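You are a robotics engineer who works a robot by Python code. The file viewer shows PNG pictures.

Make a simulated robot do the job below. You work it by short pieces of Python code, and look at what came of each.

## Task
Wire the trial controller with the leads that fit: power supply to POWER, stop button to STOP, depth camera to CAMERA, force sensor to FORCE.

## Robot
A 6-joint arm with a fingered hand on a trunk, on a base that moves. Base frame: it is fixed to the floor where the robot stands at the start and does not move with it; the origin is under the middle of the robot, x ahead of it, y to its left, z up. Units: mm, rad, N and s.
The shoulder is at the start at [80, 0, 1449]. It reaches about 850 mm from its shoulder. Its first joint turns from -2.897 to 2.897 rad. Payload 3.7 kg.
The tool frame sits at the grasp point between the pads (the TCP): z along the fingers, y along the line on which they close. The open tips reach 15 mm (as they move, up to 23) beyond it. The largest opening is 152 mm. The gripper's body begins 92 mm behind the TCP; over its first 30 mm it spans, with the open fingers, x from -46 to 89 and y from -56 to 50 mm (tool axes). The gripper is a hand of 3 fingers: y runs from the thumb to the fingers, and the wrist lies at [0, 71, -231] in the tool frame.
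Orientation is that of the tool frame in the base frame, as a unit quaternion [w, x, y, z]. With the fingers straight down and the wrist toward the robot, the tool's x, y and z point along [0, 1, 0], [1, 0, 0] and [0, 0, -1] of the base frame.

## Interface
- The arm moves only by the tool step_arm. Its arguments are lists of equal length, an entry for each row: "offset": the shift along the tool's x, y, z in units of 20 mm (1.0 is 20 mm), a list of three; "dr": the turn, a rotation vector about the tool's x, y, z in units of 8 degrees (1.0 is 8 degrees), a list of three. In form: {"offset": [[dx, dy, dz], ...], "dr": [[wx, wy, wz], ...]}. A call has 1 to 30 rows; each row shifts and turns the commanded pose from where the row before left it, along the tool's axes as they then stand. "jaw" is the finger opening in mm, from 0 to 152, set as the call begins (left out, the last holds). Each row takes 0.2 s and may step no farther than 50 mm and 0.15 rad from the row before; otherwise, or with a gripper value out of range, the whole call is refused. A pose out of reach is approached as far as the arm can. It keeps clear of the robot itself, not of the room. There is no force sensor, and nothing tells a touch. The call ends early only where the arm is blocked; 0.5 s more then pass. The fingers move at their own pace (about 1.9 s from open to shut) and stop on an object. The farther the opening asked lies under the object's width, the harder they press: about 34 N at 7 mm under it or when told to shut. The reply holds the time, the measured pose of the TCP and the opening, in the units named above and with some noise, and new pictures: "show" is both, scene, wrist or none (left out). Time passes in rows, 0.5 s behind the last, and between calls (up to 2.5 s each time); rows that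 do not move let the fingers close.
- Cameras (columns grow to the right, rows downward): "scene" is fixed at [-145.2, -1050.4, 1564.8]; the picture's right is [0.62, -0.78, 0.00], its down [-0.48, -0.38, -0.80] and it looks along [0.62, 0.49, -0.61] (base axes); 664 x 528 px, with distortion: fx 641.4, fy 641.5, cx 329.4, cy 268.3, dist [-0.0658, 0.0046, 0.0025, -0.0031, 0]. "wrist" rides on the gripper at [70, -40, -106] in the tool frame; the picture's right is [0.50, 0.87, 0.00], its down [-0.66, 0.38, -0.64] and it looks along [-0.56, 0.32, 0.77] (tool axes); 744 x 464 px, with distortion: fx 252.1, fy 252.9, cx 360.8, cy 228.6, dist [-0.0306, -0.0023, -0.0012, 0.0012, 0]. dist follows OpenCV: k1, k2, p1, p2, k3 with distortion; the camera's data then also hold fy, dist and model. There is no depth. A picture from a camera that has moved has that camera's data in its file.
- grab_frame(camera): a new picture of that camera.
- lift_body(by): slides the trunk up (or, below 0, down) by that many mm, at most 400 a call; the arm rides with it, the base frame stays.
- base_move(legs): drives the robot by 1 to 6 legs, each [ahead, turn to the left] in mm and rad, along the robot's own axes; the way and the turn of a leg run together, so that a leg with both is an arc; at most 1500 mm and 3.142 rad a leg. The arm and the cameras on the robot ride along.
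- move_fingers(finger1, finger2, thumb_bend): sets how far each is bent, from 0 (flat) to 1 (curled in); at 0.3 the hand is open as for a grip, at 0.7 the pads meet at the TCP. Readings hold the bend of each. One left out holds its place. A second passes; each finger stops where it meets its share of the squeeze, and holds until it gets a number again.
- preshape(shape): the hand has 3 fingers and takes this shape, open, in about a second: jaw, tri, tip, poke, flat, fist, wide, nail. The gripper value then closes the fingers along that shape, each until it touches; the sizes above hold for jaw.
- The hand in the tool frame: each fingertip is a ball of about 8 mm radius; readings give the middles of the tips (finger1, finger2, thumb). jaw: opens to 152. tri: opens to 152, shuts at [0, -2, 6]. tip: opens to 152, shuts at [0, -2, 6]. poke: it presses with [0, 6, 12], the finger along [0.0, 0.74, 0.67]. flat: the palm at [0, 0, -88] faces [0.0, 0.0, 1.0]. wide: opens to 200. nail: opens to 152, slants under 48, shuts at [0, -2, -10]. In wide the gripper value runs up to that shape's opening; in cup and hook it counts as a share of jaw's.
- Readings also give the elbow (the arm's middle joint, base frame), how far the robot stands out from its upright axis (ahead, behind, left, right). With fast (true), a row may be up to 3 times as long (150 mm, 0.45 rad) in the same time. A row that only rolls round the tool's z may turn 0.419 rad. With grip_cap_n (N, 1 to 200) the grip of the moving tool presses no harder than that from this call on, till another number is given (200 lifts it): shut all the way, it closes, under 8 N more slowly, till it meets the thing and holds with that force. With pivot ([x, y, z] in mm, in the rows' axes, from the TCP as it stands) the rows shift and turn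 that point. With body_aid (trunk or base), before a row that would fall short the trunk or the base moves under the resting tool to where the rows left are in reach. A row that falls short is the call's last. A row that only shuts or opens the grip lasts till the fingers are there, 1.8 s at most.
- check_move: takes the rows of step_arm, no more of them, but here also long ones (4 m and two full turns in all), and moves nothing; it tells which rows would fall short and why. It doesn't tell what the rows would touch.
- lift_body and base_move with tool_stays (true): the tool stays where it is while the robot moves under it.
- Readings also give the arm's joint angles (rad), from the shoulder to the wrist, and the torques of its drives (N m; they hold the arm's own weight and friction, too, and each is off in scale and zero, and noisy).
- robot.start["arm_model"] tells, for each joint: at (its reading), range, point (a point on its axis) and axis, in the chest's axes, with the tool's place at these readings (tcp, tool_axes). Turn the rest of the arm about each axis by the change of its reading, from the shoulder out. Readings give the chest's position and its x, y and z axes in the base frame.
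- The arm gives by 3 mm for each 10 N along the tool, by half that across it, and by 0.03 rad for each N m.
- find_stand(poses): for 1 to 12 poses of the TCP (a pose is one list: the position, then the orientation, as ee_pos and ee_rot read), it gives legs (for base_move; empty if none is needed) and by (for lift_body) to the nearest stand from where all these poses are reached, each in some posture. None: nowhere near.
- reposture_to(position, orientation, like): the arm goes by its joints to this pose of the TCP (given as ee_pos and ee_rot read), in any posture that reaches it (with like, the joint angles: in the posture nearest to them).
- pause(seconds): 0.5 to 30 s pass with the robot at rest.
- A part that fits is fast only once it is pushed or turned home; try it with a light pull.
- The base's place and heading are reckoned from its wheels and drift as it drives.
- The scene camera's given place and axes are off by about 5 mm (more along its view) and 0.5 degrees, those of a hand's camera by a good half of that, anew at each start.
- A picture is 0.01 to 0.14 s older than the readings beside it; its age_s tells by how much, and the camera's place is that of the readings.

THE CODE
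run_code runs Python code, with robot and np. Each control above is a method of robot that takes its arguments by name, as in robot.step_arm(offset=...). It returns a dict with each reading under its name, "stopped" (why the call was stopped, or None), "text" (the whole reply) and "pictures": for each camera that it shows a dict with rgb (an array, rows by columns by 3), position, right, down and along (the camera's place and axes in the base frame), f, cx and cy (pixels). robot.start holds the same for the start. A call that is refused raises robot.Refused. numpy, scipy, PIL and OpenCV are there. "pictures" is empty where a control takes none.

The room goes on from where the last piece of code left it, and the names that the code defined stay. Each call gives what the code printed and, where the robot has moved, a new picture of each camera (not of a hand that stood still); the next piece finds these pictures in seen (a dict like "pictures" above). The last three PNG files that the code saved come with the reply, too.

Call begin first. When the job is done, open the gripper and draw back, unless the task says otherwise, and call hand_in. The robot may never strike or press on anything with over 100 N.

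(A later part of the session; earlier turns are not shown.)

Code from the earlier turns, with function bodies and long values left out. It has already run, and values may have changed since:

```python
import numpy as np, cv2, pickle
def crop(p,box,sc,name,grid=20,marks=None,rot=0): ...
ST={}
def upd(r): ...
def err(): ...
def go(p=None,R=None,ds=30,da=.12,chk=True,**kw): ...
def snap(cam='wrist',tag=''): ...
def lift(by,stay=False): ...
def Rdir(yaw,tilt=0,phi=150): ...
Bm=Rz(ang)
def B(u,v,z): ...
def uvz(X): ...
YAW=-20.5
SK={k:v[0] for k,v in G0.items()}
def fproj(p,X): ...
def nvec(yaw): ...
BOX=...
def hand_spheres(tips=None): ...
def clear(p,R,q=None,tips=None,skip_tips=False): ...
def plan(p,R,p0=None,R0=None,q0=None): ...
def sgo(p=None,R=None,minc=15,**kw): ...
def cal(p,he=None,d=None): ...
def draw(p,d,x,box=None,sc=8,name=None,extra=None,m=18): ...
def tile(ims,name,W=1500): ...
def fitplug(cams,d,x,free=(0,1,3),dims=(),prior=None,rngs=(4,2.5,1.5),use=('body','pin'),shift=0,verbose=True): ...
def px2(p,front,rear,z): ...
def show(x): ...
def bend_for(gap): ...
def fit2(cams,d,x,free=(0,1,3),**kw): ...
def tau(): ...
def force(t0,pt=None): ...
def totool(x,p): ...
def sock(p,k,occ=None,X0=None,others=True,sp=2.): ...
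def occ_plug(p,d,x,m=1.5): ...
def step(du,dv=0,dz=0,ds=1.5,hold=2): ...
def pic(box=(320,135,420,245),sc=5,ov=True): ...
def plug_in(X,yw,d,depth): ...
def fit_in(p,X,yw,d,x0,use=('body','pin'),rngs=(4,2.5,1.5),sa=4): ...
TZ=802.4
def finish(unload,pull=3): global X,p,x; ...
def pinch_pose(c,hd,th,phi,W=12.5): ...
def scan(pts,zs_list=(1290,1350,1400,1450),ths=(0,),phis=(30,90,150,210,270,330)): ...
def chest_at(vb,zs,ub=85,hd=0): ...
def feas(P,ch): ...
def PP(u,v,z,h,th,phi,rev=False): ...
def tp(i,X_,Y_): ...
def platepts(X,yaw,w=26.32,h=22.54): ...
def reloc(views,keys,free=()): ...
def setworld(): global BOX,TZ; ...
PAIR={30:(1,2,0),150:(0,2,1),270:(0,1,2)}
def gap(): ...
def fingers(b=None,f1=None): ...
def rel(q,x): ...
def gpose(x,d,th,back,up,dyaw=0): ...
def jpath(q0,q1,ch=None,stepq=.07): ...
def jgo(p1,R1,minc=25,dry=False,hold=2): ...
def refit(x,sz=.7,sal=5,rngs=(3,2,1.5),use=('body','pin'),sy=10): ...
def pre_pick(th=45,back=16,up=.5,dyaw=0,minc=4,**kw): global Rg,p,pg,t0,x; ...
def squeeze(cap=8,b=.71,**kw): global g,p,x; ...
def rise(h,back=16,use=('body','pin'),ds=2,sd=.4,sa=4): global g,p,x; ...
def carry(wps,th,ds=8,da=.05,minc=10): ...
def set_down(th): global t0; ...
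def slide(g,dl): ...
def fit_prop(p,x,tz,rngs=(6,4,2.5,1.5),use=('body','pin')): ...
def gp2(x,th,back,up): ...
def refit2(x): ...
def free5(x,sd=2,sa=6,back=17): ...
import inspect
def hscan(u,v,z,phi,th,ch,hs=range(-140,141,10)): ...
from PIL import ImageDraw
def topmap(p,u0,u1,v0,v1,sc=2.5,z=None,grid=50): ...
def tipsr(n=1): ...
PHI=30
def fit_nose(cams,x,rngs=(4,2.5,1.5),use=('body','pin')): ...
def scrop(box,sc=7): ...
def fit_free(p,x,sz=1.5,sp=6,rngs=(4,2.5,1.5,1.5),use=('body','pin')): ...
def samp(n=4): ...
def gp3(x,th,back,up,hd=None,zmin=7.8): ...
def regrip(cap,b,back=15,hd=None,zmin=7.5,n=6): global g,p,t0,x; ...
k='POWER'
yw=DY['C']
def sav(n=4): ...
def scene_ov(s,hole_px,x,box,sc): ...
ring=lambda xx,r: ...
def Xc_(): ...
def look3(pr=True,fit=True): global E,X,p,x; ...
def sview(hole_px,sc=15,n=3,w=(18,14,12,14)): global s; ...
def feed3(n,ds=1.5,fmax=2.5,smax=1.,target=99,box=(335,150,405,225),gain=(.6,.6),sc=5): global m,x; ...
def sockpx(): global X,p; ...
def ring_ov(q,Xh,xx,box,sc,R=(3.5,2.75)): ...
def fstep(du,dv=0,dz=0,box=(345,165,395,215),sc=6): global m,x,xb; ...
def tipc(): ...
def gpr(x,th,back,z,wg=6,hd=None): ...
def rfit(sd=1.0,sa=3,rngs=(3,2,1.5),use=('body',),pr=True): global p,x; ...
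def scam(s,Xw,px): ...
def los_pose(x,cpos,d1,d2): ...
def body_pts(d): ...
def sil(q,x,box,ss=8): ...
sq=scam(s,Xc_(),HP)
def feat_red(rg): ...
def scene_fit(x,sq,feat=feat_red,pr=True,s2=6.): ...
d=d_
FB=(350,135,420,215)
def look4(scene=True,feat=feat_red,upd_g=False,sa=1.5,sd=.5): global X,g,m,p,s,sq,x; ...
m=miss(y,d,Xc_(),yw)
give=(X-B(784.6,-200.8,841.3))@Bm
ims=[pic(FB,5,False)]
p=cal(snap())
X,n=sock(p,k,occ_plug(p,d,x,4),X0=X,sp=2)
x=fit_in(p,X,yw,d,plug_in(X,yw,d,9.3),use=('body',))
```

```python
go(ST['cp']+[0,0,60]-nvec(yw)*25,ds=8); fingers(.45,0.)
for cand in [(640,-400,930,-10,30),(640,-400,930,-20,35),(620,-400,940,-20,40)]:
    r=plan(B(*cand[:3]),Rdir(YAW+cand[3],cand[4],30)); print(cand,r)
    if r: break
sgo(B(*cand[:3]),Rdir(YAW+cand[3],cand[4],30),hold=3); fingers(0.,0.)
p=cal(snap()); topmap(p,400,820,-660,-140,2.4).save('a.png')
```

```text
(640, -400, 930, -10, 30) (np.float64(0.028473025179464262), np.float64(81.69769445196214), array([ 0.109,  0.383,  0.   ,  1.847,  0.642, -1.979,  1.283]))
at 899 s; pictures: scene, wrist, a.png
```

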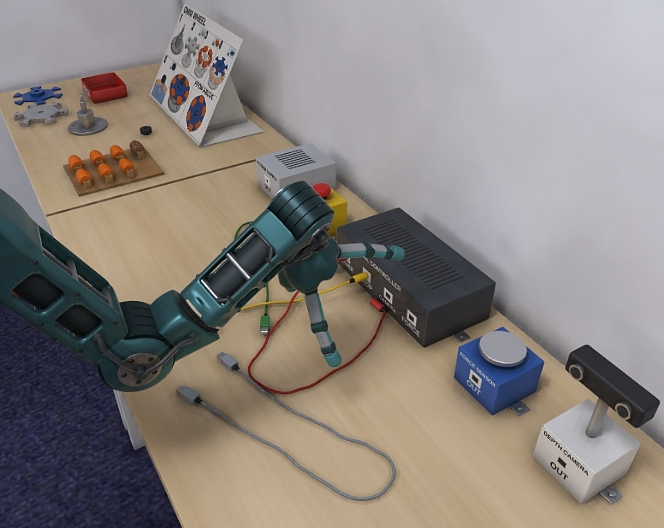

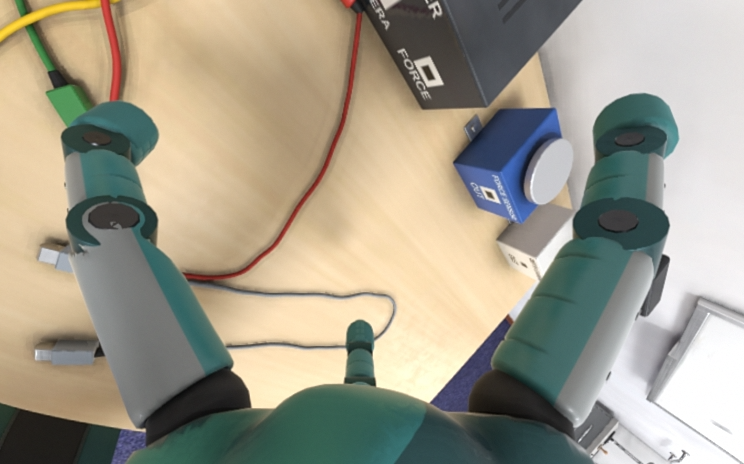

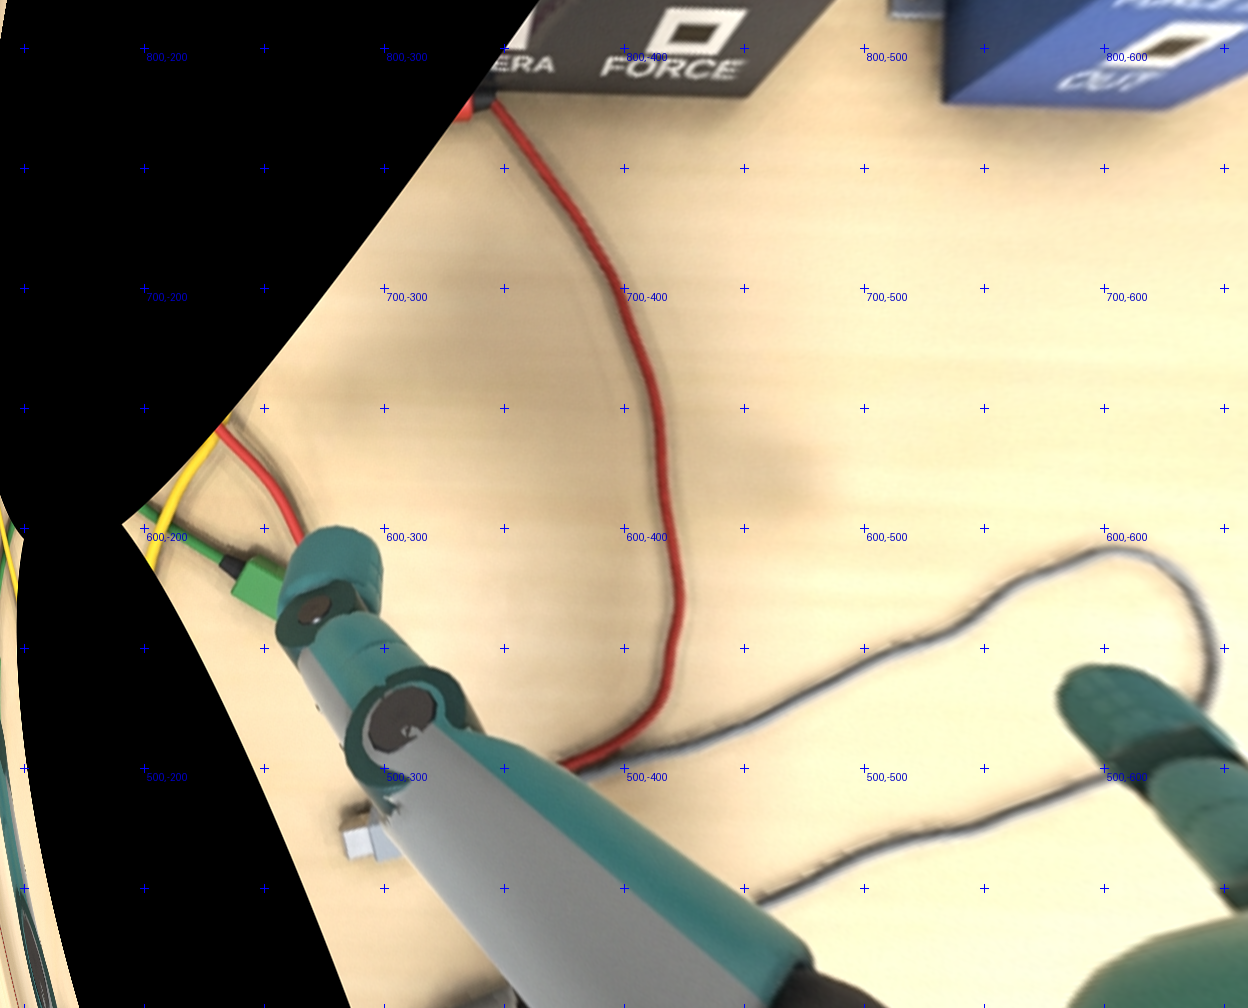

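```python
go(hold=1,grip_cap_n=12); fingers(.66,0.); fingers(.73)
def cpose(u,v,z,h,th):
    R=Rdir(YAW+h,th,PHI); t=np.mean(np.array(ST['r']['fingertips'])[list(PAIR[PHI][:2])],0); return B(u,v,z)-R@t,R
print(tipsr(),gap())
sgo(*cpose(705,-395,TZ+45,22,42),ds=10,minc=10); sgo(*cpose(705,-395,TZ+17,22,42),ds=5,minc=3,hold=2); t0=tau()
p=cal(snap()); c=tipc(); print(uvz(c))
im=topmap(p,660,790,-440,-300,6,grid=10); dr=ImageDraw.Draw(im); cu=uvz(c); cx,cy=(-300-cu[1])*6,(790-cu[0])*6; dr.ellipse([cx-6,cy-6,cx+6,cy+6],outline=(255,255,0),width=2); im.save('a.png')
```

```text
([(113.5, 0.3, -12.2), (51.9, 0.2, 12.7), (37.8, 0.2, 15.9)], [0.05, 0.46, 0.31]) 62.1
[ 705.  -395.   817.9]
at 908 s; pictures: scene, wrist, a.png
```

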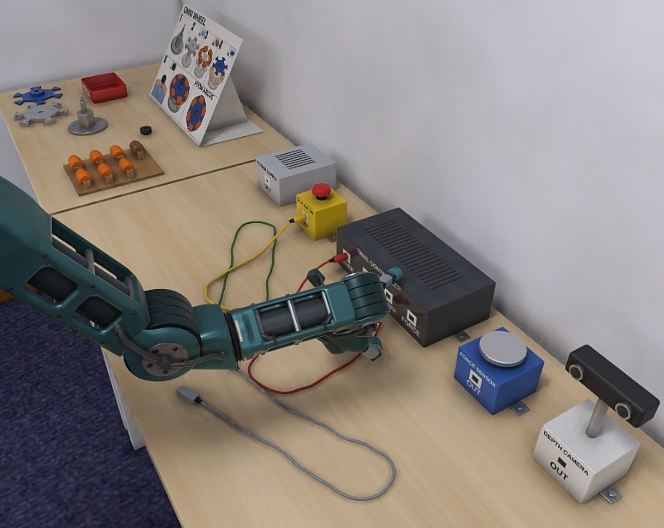

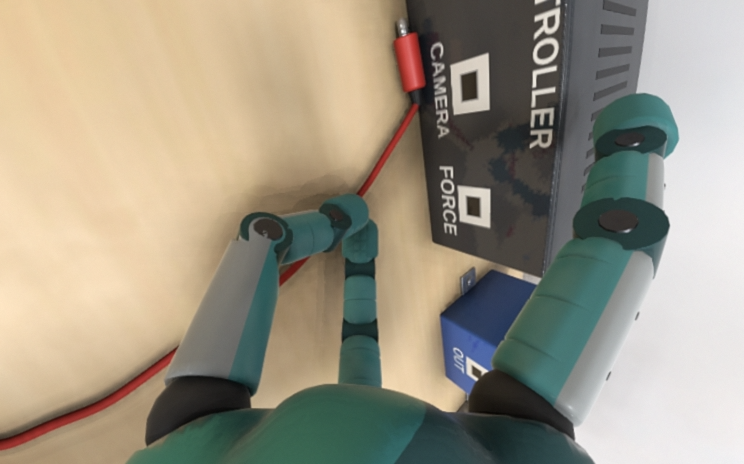

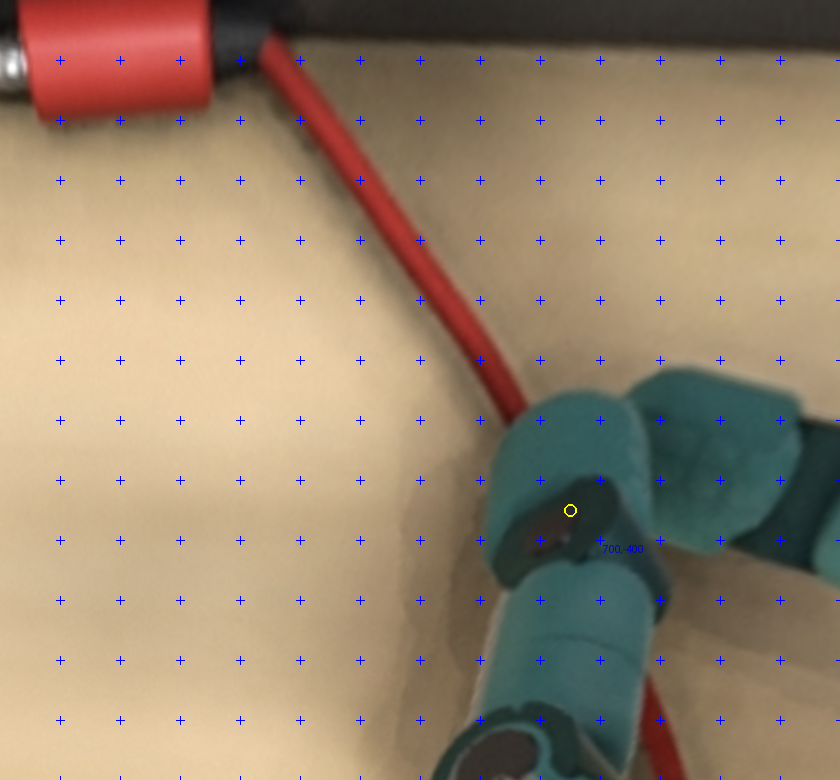

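```python
print(tipsr(),gap())
for z in (11,9,7.5,6.5):
    go(ST['cp']+[0,0,TZ+z-tipc()[2]],ds=2,hold=2); F=force(t0); print(z,F,err()[0].round(1))
    if F[2]>3: break
def dirv(h): return nvec(np.radians(YAW+h))
go(ST['cp']-dirv(15)*50,ds=5,hold=2); print(force(t0),tipsr())
p=cal(snap())
```

```text
([(113.5, 0.3, -12.2), (10.5, 0.4, 6.0), (3.5, 0.0, 4.0)], [0.05, 0.69, 0.72]) -3.3
11 [-0.   0.3  2.2] [ 1.  -0.  -2.2]
9 [0.3 0.  6.2] [ 1.  -0.5 -0.1]
[1.1 0.3 5.8] ([(113.5, 0.3, -12.2), (8.7, 1.0, 4.9), (3.5, 0.0, 4.0)], [0.05, 0.7, 0.72])
at 913 s; pictures: scene, wrist
```

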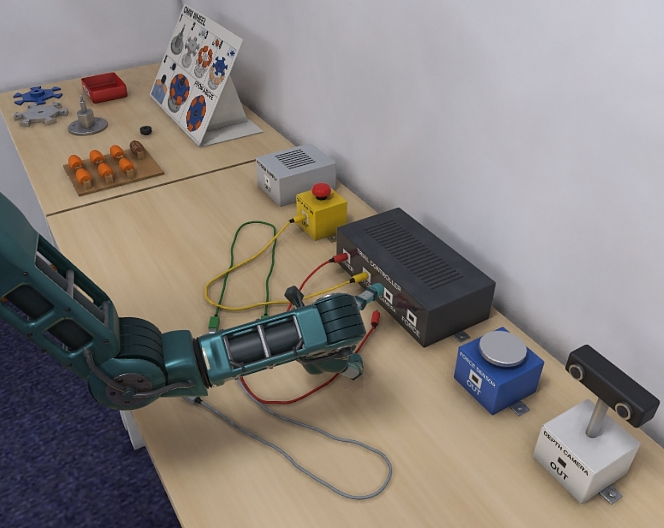

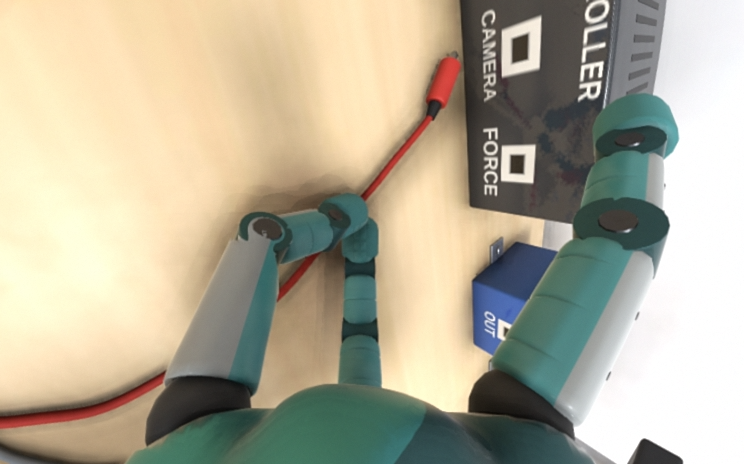

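```python
go(ST['cp']-dirv(15)*45,ds=5,hold=1); print(force(t0))
go(ST['cp']+[0,0,25],ds=4,grip_cap_n=200); fingers(bend_for(26)); 
sgo(*PP(690,-360,TZ+45,30,42,30),ds=10,minc=10,hold=3); p=cal(snap())
topmap(p,560,800,-480,-220,4).save('a.png')
```

```text
[ 1.9 -0.   5.2]
at 922 s; pictures: scene, wrist, a.png
```

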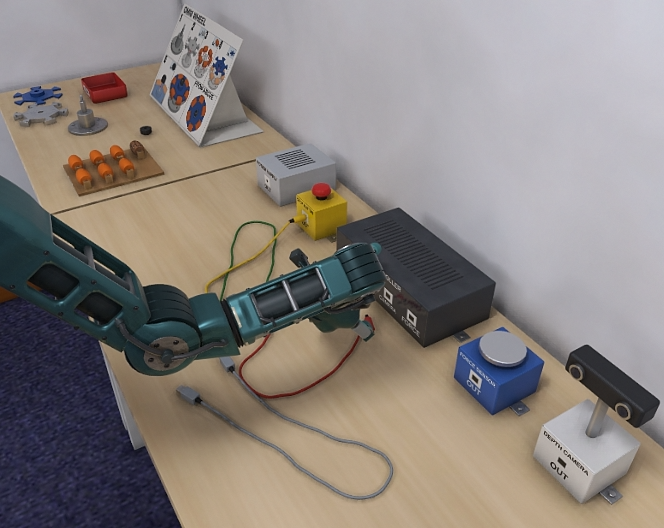

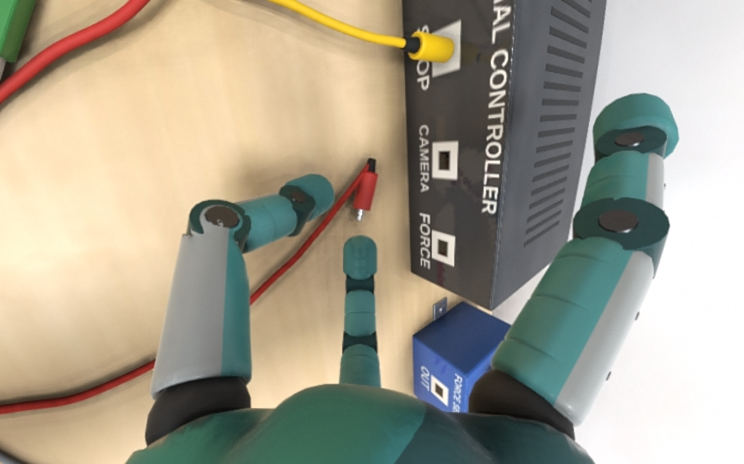

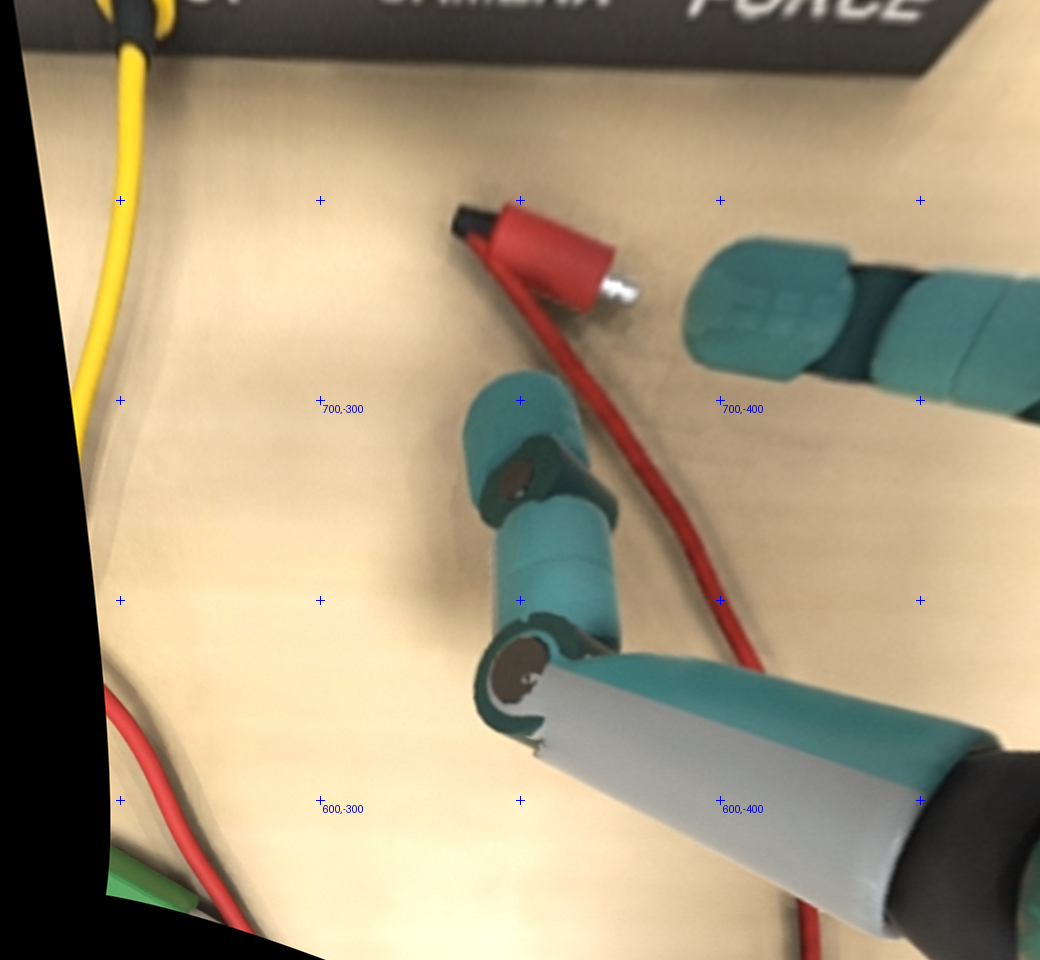

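```python
def vclamp(u,v,h,th=42,fz=3):
    global t0,p
    go(hold=1,grip_cap_n=200); fingers(.66); go(hold=1,grip_cap_n=12); fingers(.73); upd(robot.pause(seconds=.5))
    sgo(*cpose(u,v,TZ+30,h,th),ds=8,minc=5); sgo(*cpose(u,v,TZ+16,h,th),ds=5,minc=3,hold=2); t0=tau(); p=cal(snap())
def vdown(fz=3):
    for z in (11,9.5,8.2,7,6):
        go(ST['cp']+[0,0,TZ+z-tipc()[2]],ds=2,hold=2); F=force(t0); print(z,F)
        if F[2]>fz: break
def mark(im,u1,v1,sc,c):
    dr=ImageDraw.Draw(im); cu=uvz(c); cx,cy=(v1-cu[1])*sc,(u1-cu[0])*sc; dr.ellipse([cx-6,cy-6,cx+6,cy+6],outline=(255,255,0),width=2); return im
vclamp(685,-380,28)
mark(topmap(p,630,770,-440,-300,6,grid=10),770,-300,6,tipc()).save('a.png')
```

```text
at 928 s; pictures: scene, wrist, a.png
```

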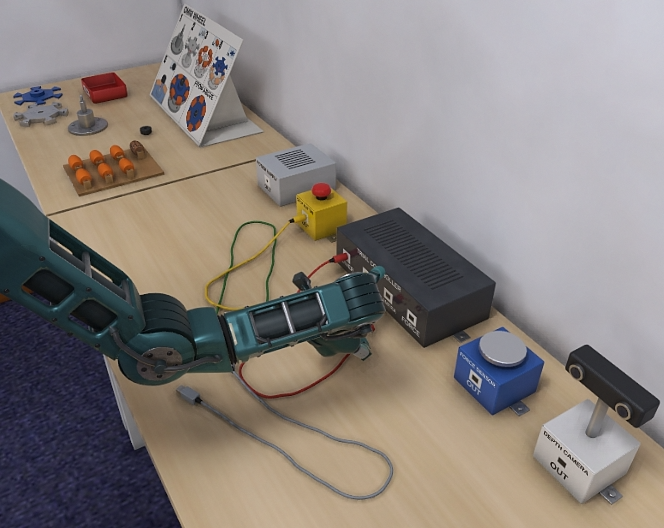

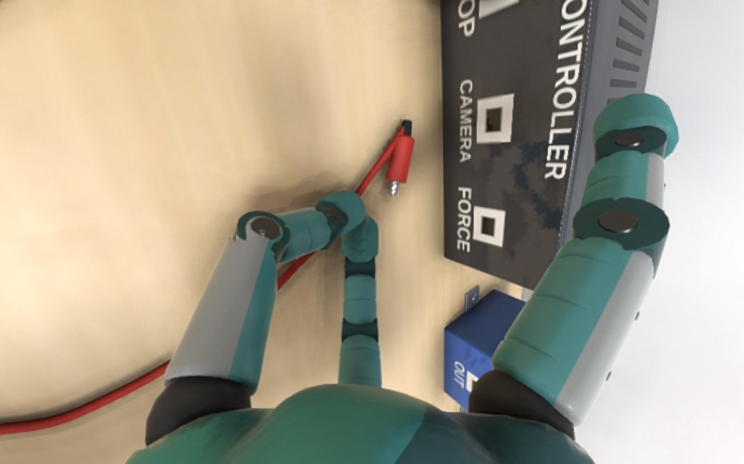

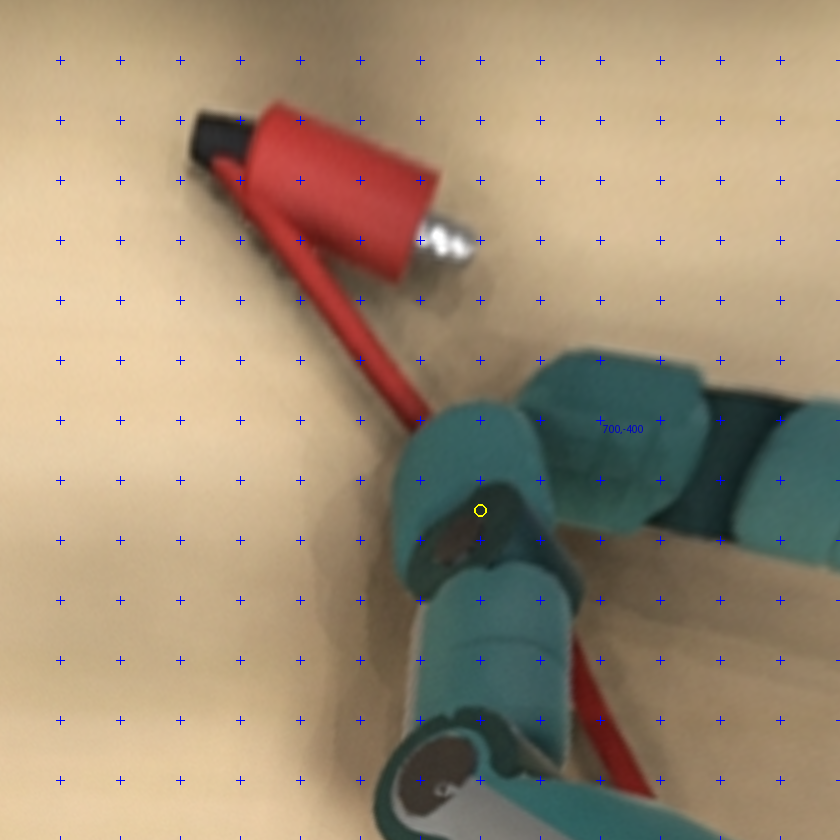

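```python
go(ST['cp']+np.cross([0,0,1],dirv(0))*-.7,ds=1); vdown(); ims=[]
for i in range(2):
    go(ST['cp']-dirv(20)*50,ds=5,hold=2); print(force(t0)); p=cal(snap()); ims.append(mark(topmap(p,560,790,-460,-280,3),790,-280,3,tipc()))
tile(ims,'a.png')
```

```text
11 [ 0.5 -0.4  2.1]
9.5 [-0.3 -0.7  5.3]
[ 1.3 -0.4  5.1]
[ 0.5 -1.3  6.6]
at 937 s; pictures: scene, wrist, a.png
```

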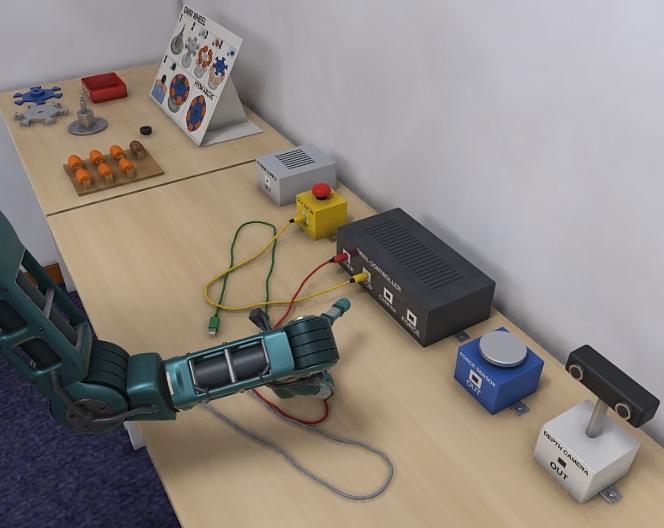

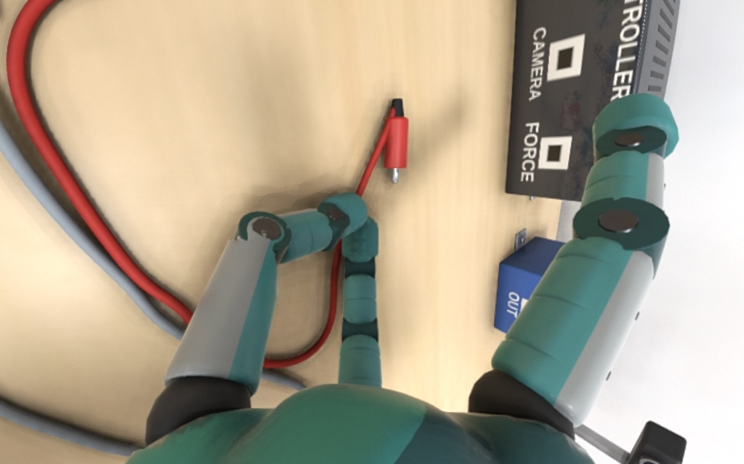

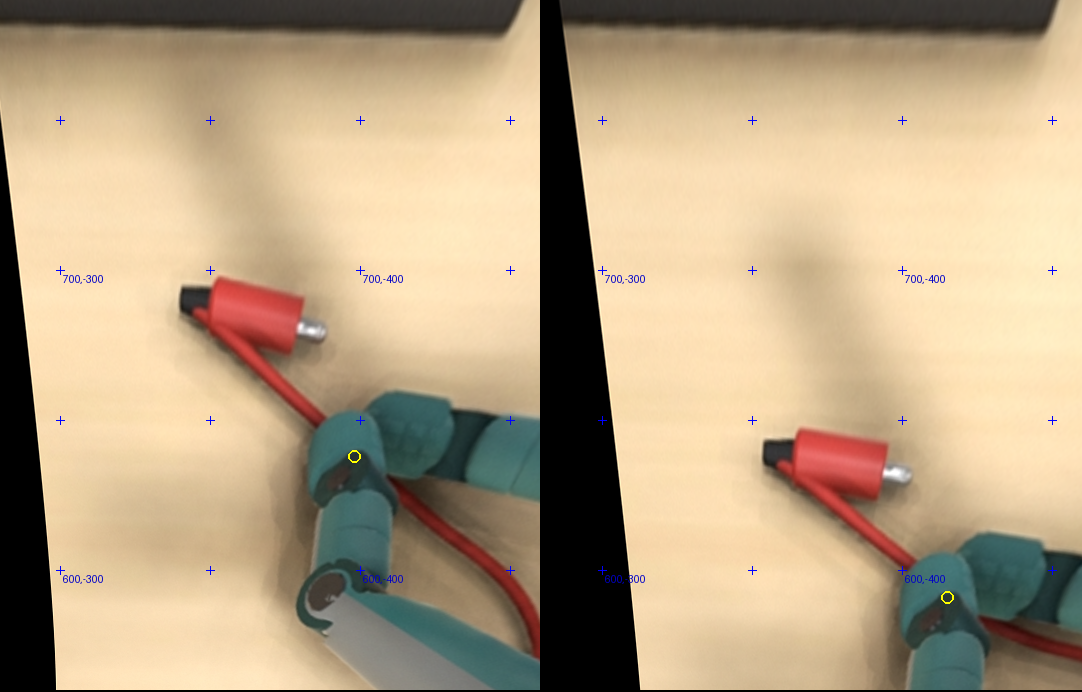

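```python
go(ST['cp']+[0,0,25],ds=3,grip_cap_n=200); fingers(bend_for(30)); go(ST['cp']+[0,0,35],ds=8,hold=3)
p=cal(snap()); topmap(p,520,790,-500,-240,3.5).save('a.png')
for zs in (1130,1170,1210,1250,1290):
    ch=(np.r_[ST['ch'][0][:2],zs],ST['ch'][1])
    for th in (30,45): print(zs,th,hscan(660,-375,808,30,th,ch))
```

```text
Traceback (most recent call last):
  File "code171", line 1, in <module>
    go(ST['cp']+[0,0,25],ds=3,grip_cap_n=200); fingers(bend_for(30)); go(ST['cp']+[0,0,35],ds=8,hold=3)
    ~~^^^^^^^^^^^^^^^^^^^^^^^^^^^^^^^^^^^^^^^
RuntimeError: no ik at 4/11
at 937 s; pictures: none, as the robot has not moved
```

```python
print(ST['q'].round(2))
go(ST['cp']+[0,0,5],ds=2,grip_cap_n=200); lift(45); fingers(bend_for(30)); upd(robot.pause(seconds=.5)); print(uvz(tipc()),ST['ch'][0])
p=cal(snap()); topmap(p,520,790,-500,-240,3.5).save('a.png')
for zs in (1130,1170,1210,1250,1290):
    ch=(np.r_[ST['ch'][0][:2],zs],ST['ch'][1])
    for th in (30,45): print(zs,th,hscan(660,-375,808,30,th,ch))
```

```text
[ 0.35  0.21  0.    1.56  0.68 -1.98  0.18]
[ 584.2 -419.3  850.2] [ -59.7 -400.3 1360.3]
1130 30 +..## ##### #+.. . .... ..... ...+.
1130 45 #..## ##### #### . .... ..... .....
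1170 30 #..+# ##### ##+. . .... ..... .....
1170 45 .+.+# ##### #### # +... ..... .....
1210 30 #+.+# ##### #### + .... ..... .....
1210 45 .#..# ##### #### # #+.. ....+ .....
1250 30 ##..# ##### #### # +... ..... .....
1250 45 ..+.# ##### #### # ##+. ..... .....
1290 30 ##..# ##### #### # #+.. ...+. .....
1290 45 ..... ##### #### # ###+ ..+.. .....
at 941 s; pictures: scene, wrist, a.png
```

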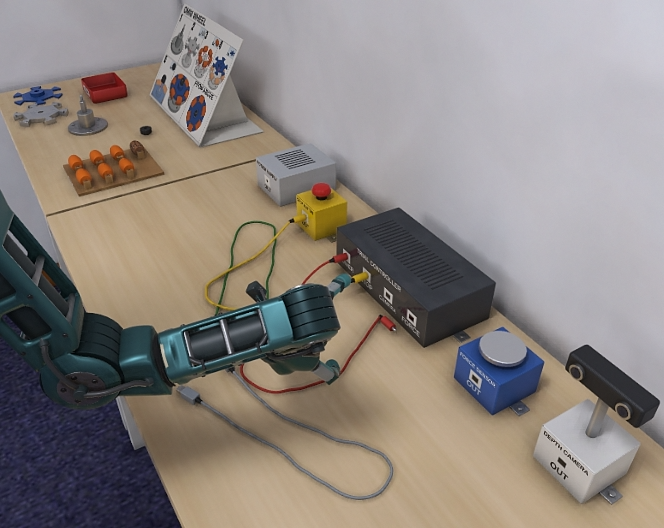

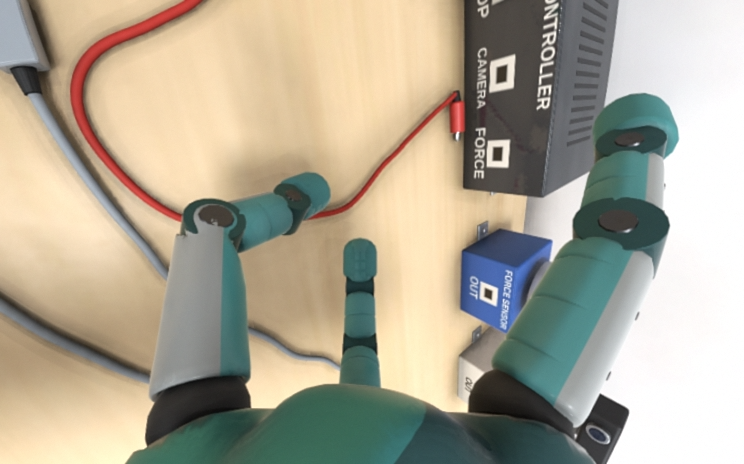

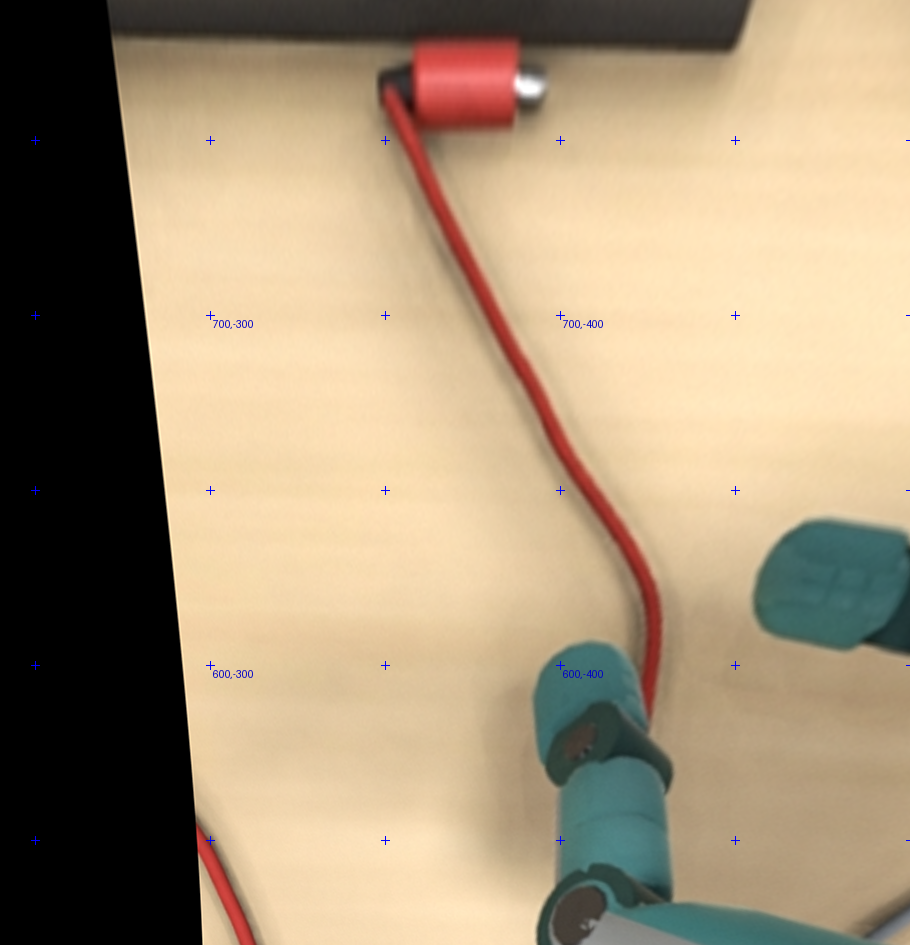

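```python
x=px2(p,(458,131),(458,103),TZ+d['W']/2); x,_,_,E=fit2([p],d,x); print(show(x)); xB=x.copy()
draw(p,d,x,(430,80,490,150),8).save('b.png')
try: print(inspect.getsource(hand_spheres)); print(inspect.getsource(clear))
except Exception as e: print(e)
print(BOX)
P=[(ST['cp'],ST['cR']),PP(640,-390,900,0,45,30),PP(660,-390,900,-45,45,30),PP(690,-400,890,-90,45,30),PP(690,-400,838,-90,45,30),PP(690,-375,808,-90,45,30),PP(640,-330,840,-45,45,30),PP(640,-200,840,0,45,30),PP(660,-100,808,10,45,30)]
for zs in (1230,1260,1290,1320):
    r=feas(P[1:],(np.r_[ST['ch'][0][:2],zs],ST['ch'][1])); print(zs,r and r[0])
```

```text
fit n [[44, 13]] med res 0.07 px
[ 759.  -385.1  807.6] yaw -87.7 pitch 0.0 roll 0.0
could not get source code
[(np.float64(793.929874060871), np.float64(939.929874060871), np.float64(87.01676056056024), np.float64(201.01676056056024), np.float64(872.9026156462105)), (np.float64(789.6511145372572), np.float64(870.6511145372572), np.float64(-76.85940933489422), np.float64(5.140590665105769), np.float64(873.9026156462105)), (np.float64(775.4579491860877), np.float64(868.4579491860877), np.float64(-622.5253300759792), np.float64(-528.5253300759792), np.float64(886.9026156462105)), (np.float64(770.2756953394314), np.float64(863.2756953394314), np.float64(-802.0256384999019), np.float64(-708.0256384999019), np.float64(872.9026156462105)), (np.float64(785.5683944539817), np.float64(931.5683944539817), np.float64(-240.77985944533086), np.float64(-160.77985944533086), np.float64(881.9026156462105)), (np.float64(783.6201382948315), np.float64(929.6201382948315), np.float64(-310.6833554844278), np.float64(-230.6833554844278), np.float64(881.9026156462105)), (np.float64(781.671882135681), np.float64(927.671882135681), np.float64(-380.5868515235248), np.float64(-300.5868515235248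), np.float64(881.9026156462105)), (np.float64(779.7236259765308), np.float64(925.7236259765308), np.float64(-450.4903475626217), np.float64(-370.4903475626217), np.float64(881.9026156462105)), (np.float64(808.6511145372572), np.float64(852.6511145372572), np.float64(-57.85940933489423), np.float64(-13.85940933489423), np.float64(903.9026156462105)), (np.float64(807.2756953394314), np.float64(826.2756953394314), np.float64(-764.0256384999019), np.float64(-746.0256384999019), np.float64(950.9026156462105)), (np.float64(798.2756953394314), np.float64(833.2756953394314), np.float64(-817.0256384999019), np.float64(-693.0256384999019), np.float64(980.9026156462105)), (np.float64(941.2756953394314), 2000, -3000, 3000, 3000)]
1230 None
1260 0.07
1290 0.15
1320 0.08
at 941 s; pictures: b.png
```

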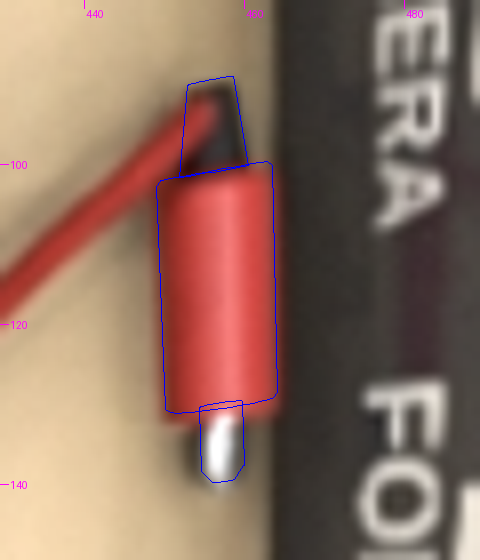

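```python
sgo(*PP(650,-390,900,0,45,30),ds=15); lift(1290-ST['ch'][0][2],True); print(ST['ch'][0],ST['q'].round(2))
sgo(*PP(660,-390,905,-45,45,30),ds=15); sgo(*PP(680,-400,905,-88,45,30),ds=15)
upd(robot.move_fingers(thumb_bend=.33,finger2=.6)); upd(robot.pause(seconds=.5)); print(tipsr())
def tipw(i): return ST['cp']+ST['cR']@np.array(ST['r']['fingertips'][i])
def tip_to(i,Xw,R=None): R=ST['cR'] if R is None else R; return Xw-R@np.array(ST['r']['fingertips'][i]),R
pt,Rt=tip_to(2,B(769,-370,TZ+45)); print(plan(pt,Rt),uvz(pt))
```

```text
[ -59.1 -400.  1294.3] [ 0.14  0.27  0.    1.93  0.67 -1.84  0.96]
([(113.5, 0.3, -12.2), (27.6, 0.2, 6.4), (78.5, -0.4, 6.3)], [0.05, 0.6, 0.34])
(np.float64(0.3577993528975121), np.float64(2.234830917005292), array([-0.297,  0.641,  0.   ,  1.157, -0.48 , -1.292,  2.644])) [ 701.9 -395.4  878.4]
at 951 s; pictures: scene, wrist
```

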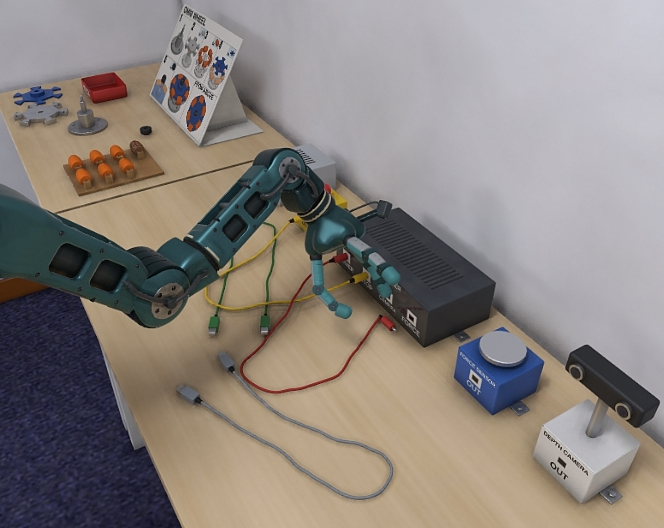

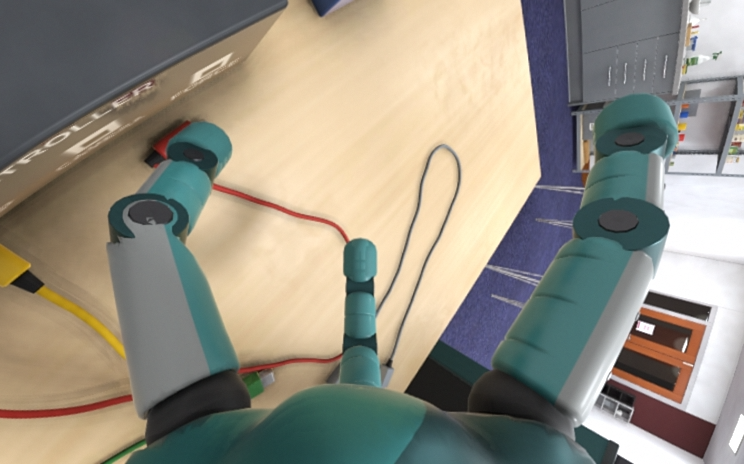

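```python
sgo(*tip_to(2,B(762,-370,TZ+50)),ds=6,minc=4,hold=2); t0=tau()
go(*tip_to(2,B(768,-370,TZ+30)),ds=3,hold=2); print(force(t0)); p=cal(snap())
x,_,_,E=fitplug([p],d,xB,free=(0,1,3),rngs=(5,3,2),use=('body',)); print(show(x))
im=draw(p,d,x,(90,60,290,260),4); dr=ImageDraw.Draw(im)
e=np.cross([0,0,1],nvec(yw)); L=np.array([np.r_[(SK['FORCE']+e*t_)[:2],TZ] for t_ in np.linspace(-40,120,20)]); dr.line([tuple(q) for q in (fproj(p,L)-[90,60]+.5)*4],fill=(0,255,0))
tile([im,scrop((330,270,430,370),6)],'b.png')
```

```text
[ 0.4  0.1 -0.3]
  fit n [[44]] med res 0.13 px
[ 761.5 -387.4  807.6] yaw -87.4 pitch 0.0 roll 0.0
at 955 s; pictures: scene, wrist, b.png
```

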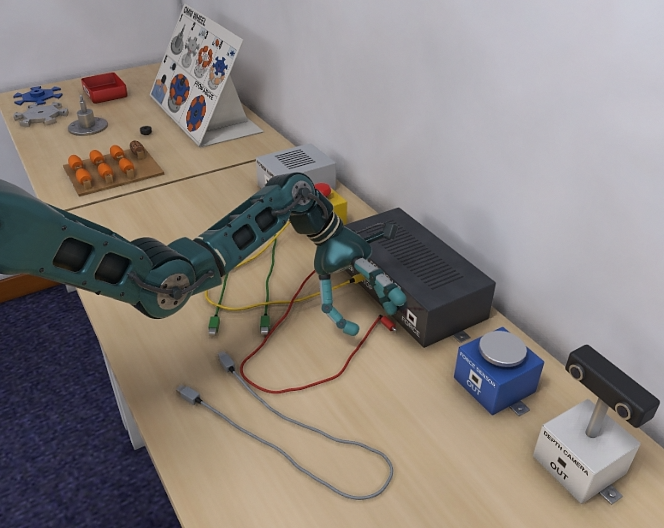

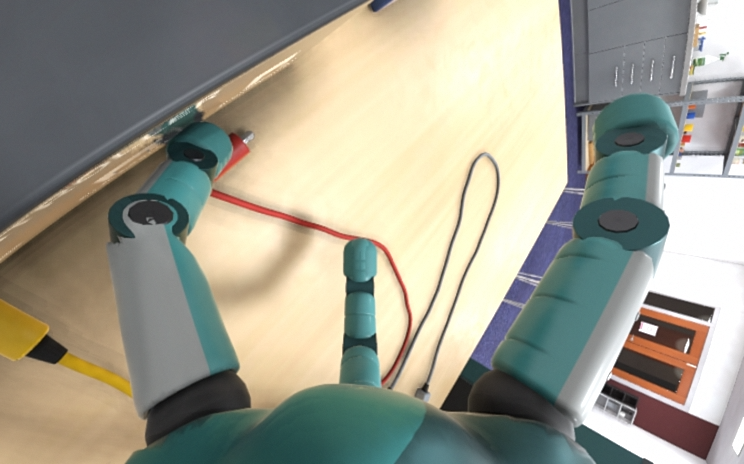

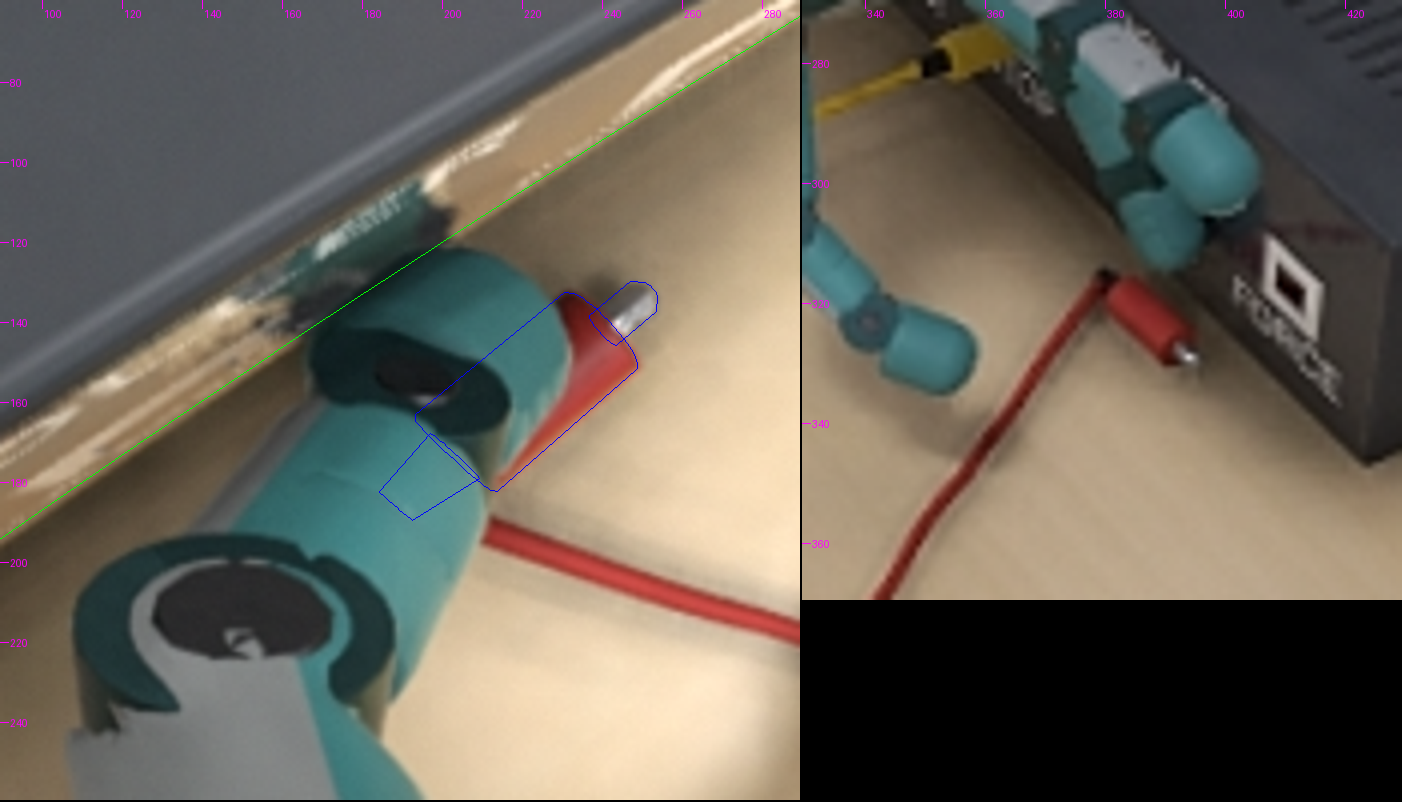

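```python
go(*tip_to(2,B(772.5,-367,TZ+24)),ds=2,hold=2); print(force(t0))
for z in (19,15,12,10):
    go(*tip_to(2,B(772.5,-367,TZ+z)),ds=2,hold=1); F=force(t0); print(z,F)
    if F[2]>4: break
p=cal(snap()); ims=[crop(p,(110,80,290,240),3.5,None)]
if F[2]<4:
    go(*tip_to(2,B(747,-367,TZ+10)),ds=3,hold=2); p=cal(snap()); print(force(t0)); ims.append(crop(p,(110,80,290,240),3.5,None))
tile(ims,'b.png')
```

```text
[-9.2 -2.4  1.6]
19 [-0.1  0.2  0.2]
15 [-3.5 -1.3  1.8]
12 [ 0.4  0.3 -0.1]
10 [-3.9 -1.3  0.1]
[-0.4  1.   1. ]
at 966 s; pictures: scene, wrist, b.png
```

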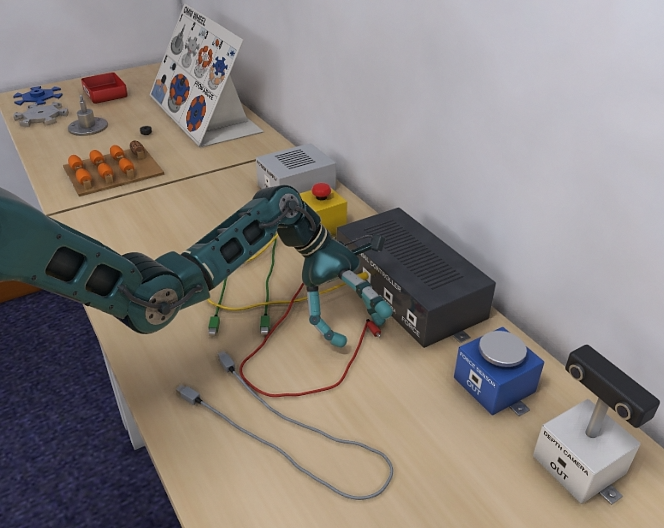

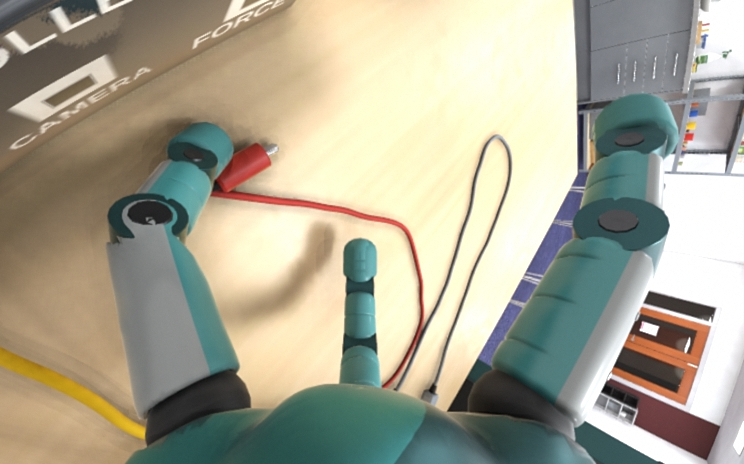

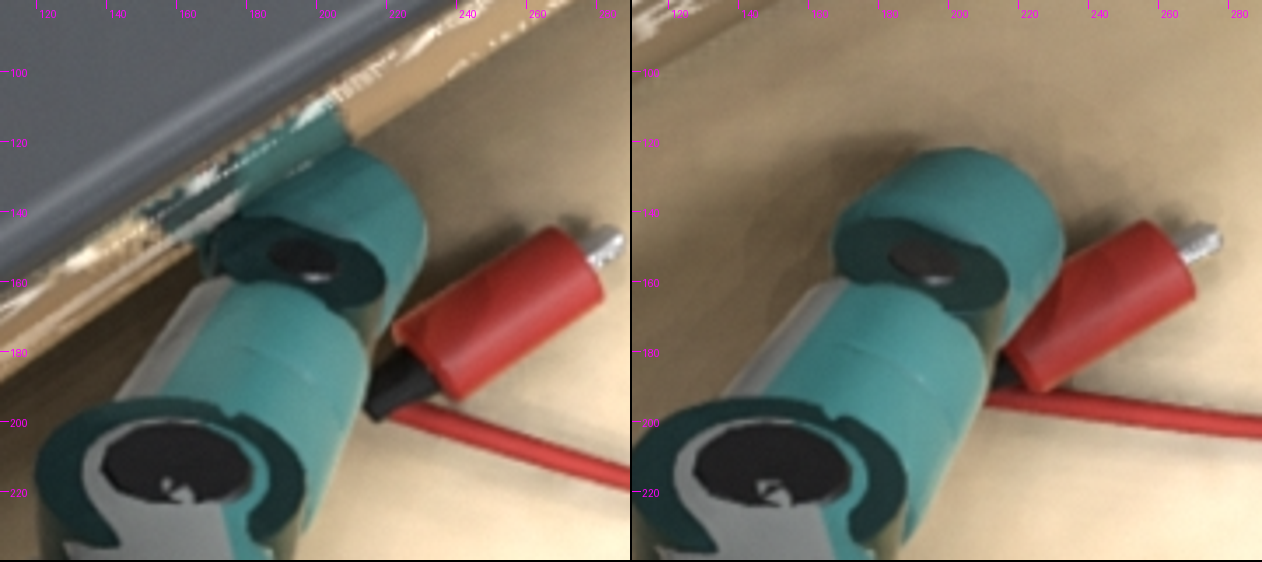

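```python
u_=747
for b in (.38,.43,.48,.53,.58):
    upd(robot.move_fingers(thumb_bend=b)); u_=min(u_-6,uvz(tipw(2))[0]+1)
    go(*tip_to(2,B(u_,-367,TZ+10)),ds=3,hold=1); print(b,uvz(tipw(2)),uvz(tipw(1)),force(t0))
p=cal(snap())
crop(p,(230,130,420,290),5,'b.png')
```

```text
0.38 [ 738.  -367.   810.9] [ 655.5 -383.9  825.1] [-0.5  0.9  1.3]
0.43 [ 731.5 -367.   810.9] [ 656.5 -380.   821.7] [-0.3  0.7  0.5]
0.48 [ 724.7 -367.   810.9] [ 657.5 -376.9  818.2] [0.8 0.3 0.5]
0.53 [ 717.5 -367.   810.9] [ 658.5 -373.   814.8] [-0.2  0.6  0.2]
0.58 [ 711.5 -367.   810.9] [ 659.2 -371.   812.4] [0.2 0.5 0.8]
at 975 s; pictures: scene, wrist, b.png
```

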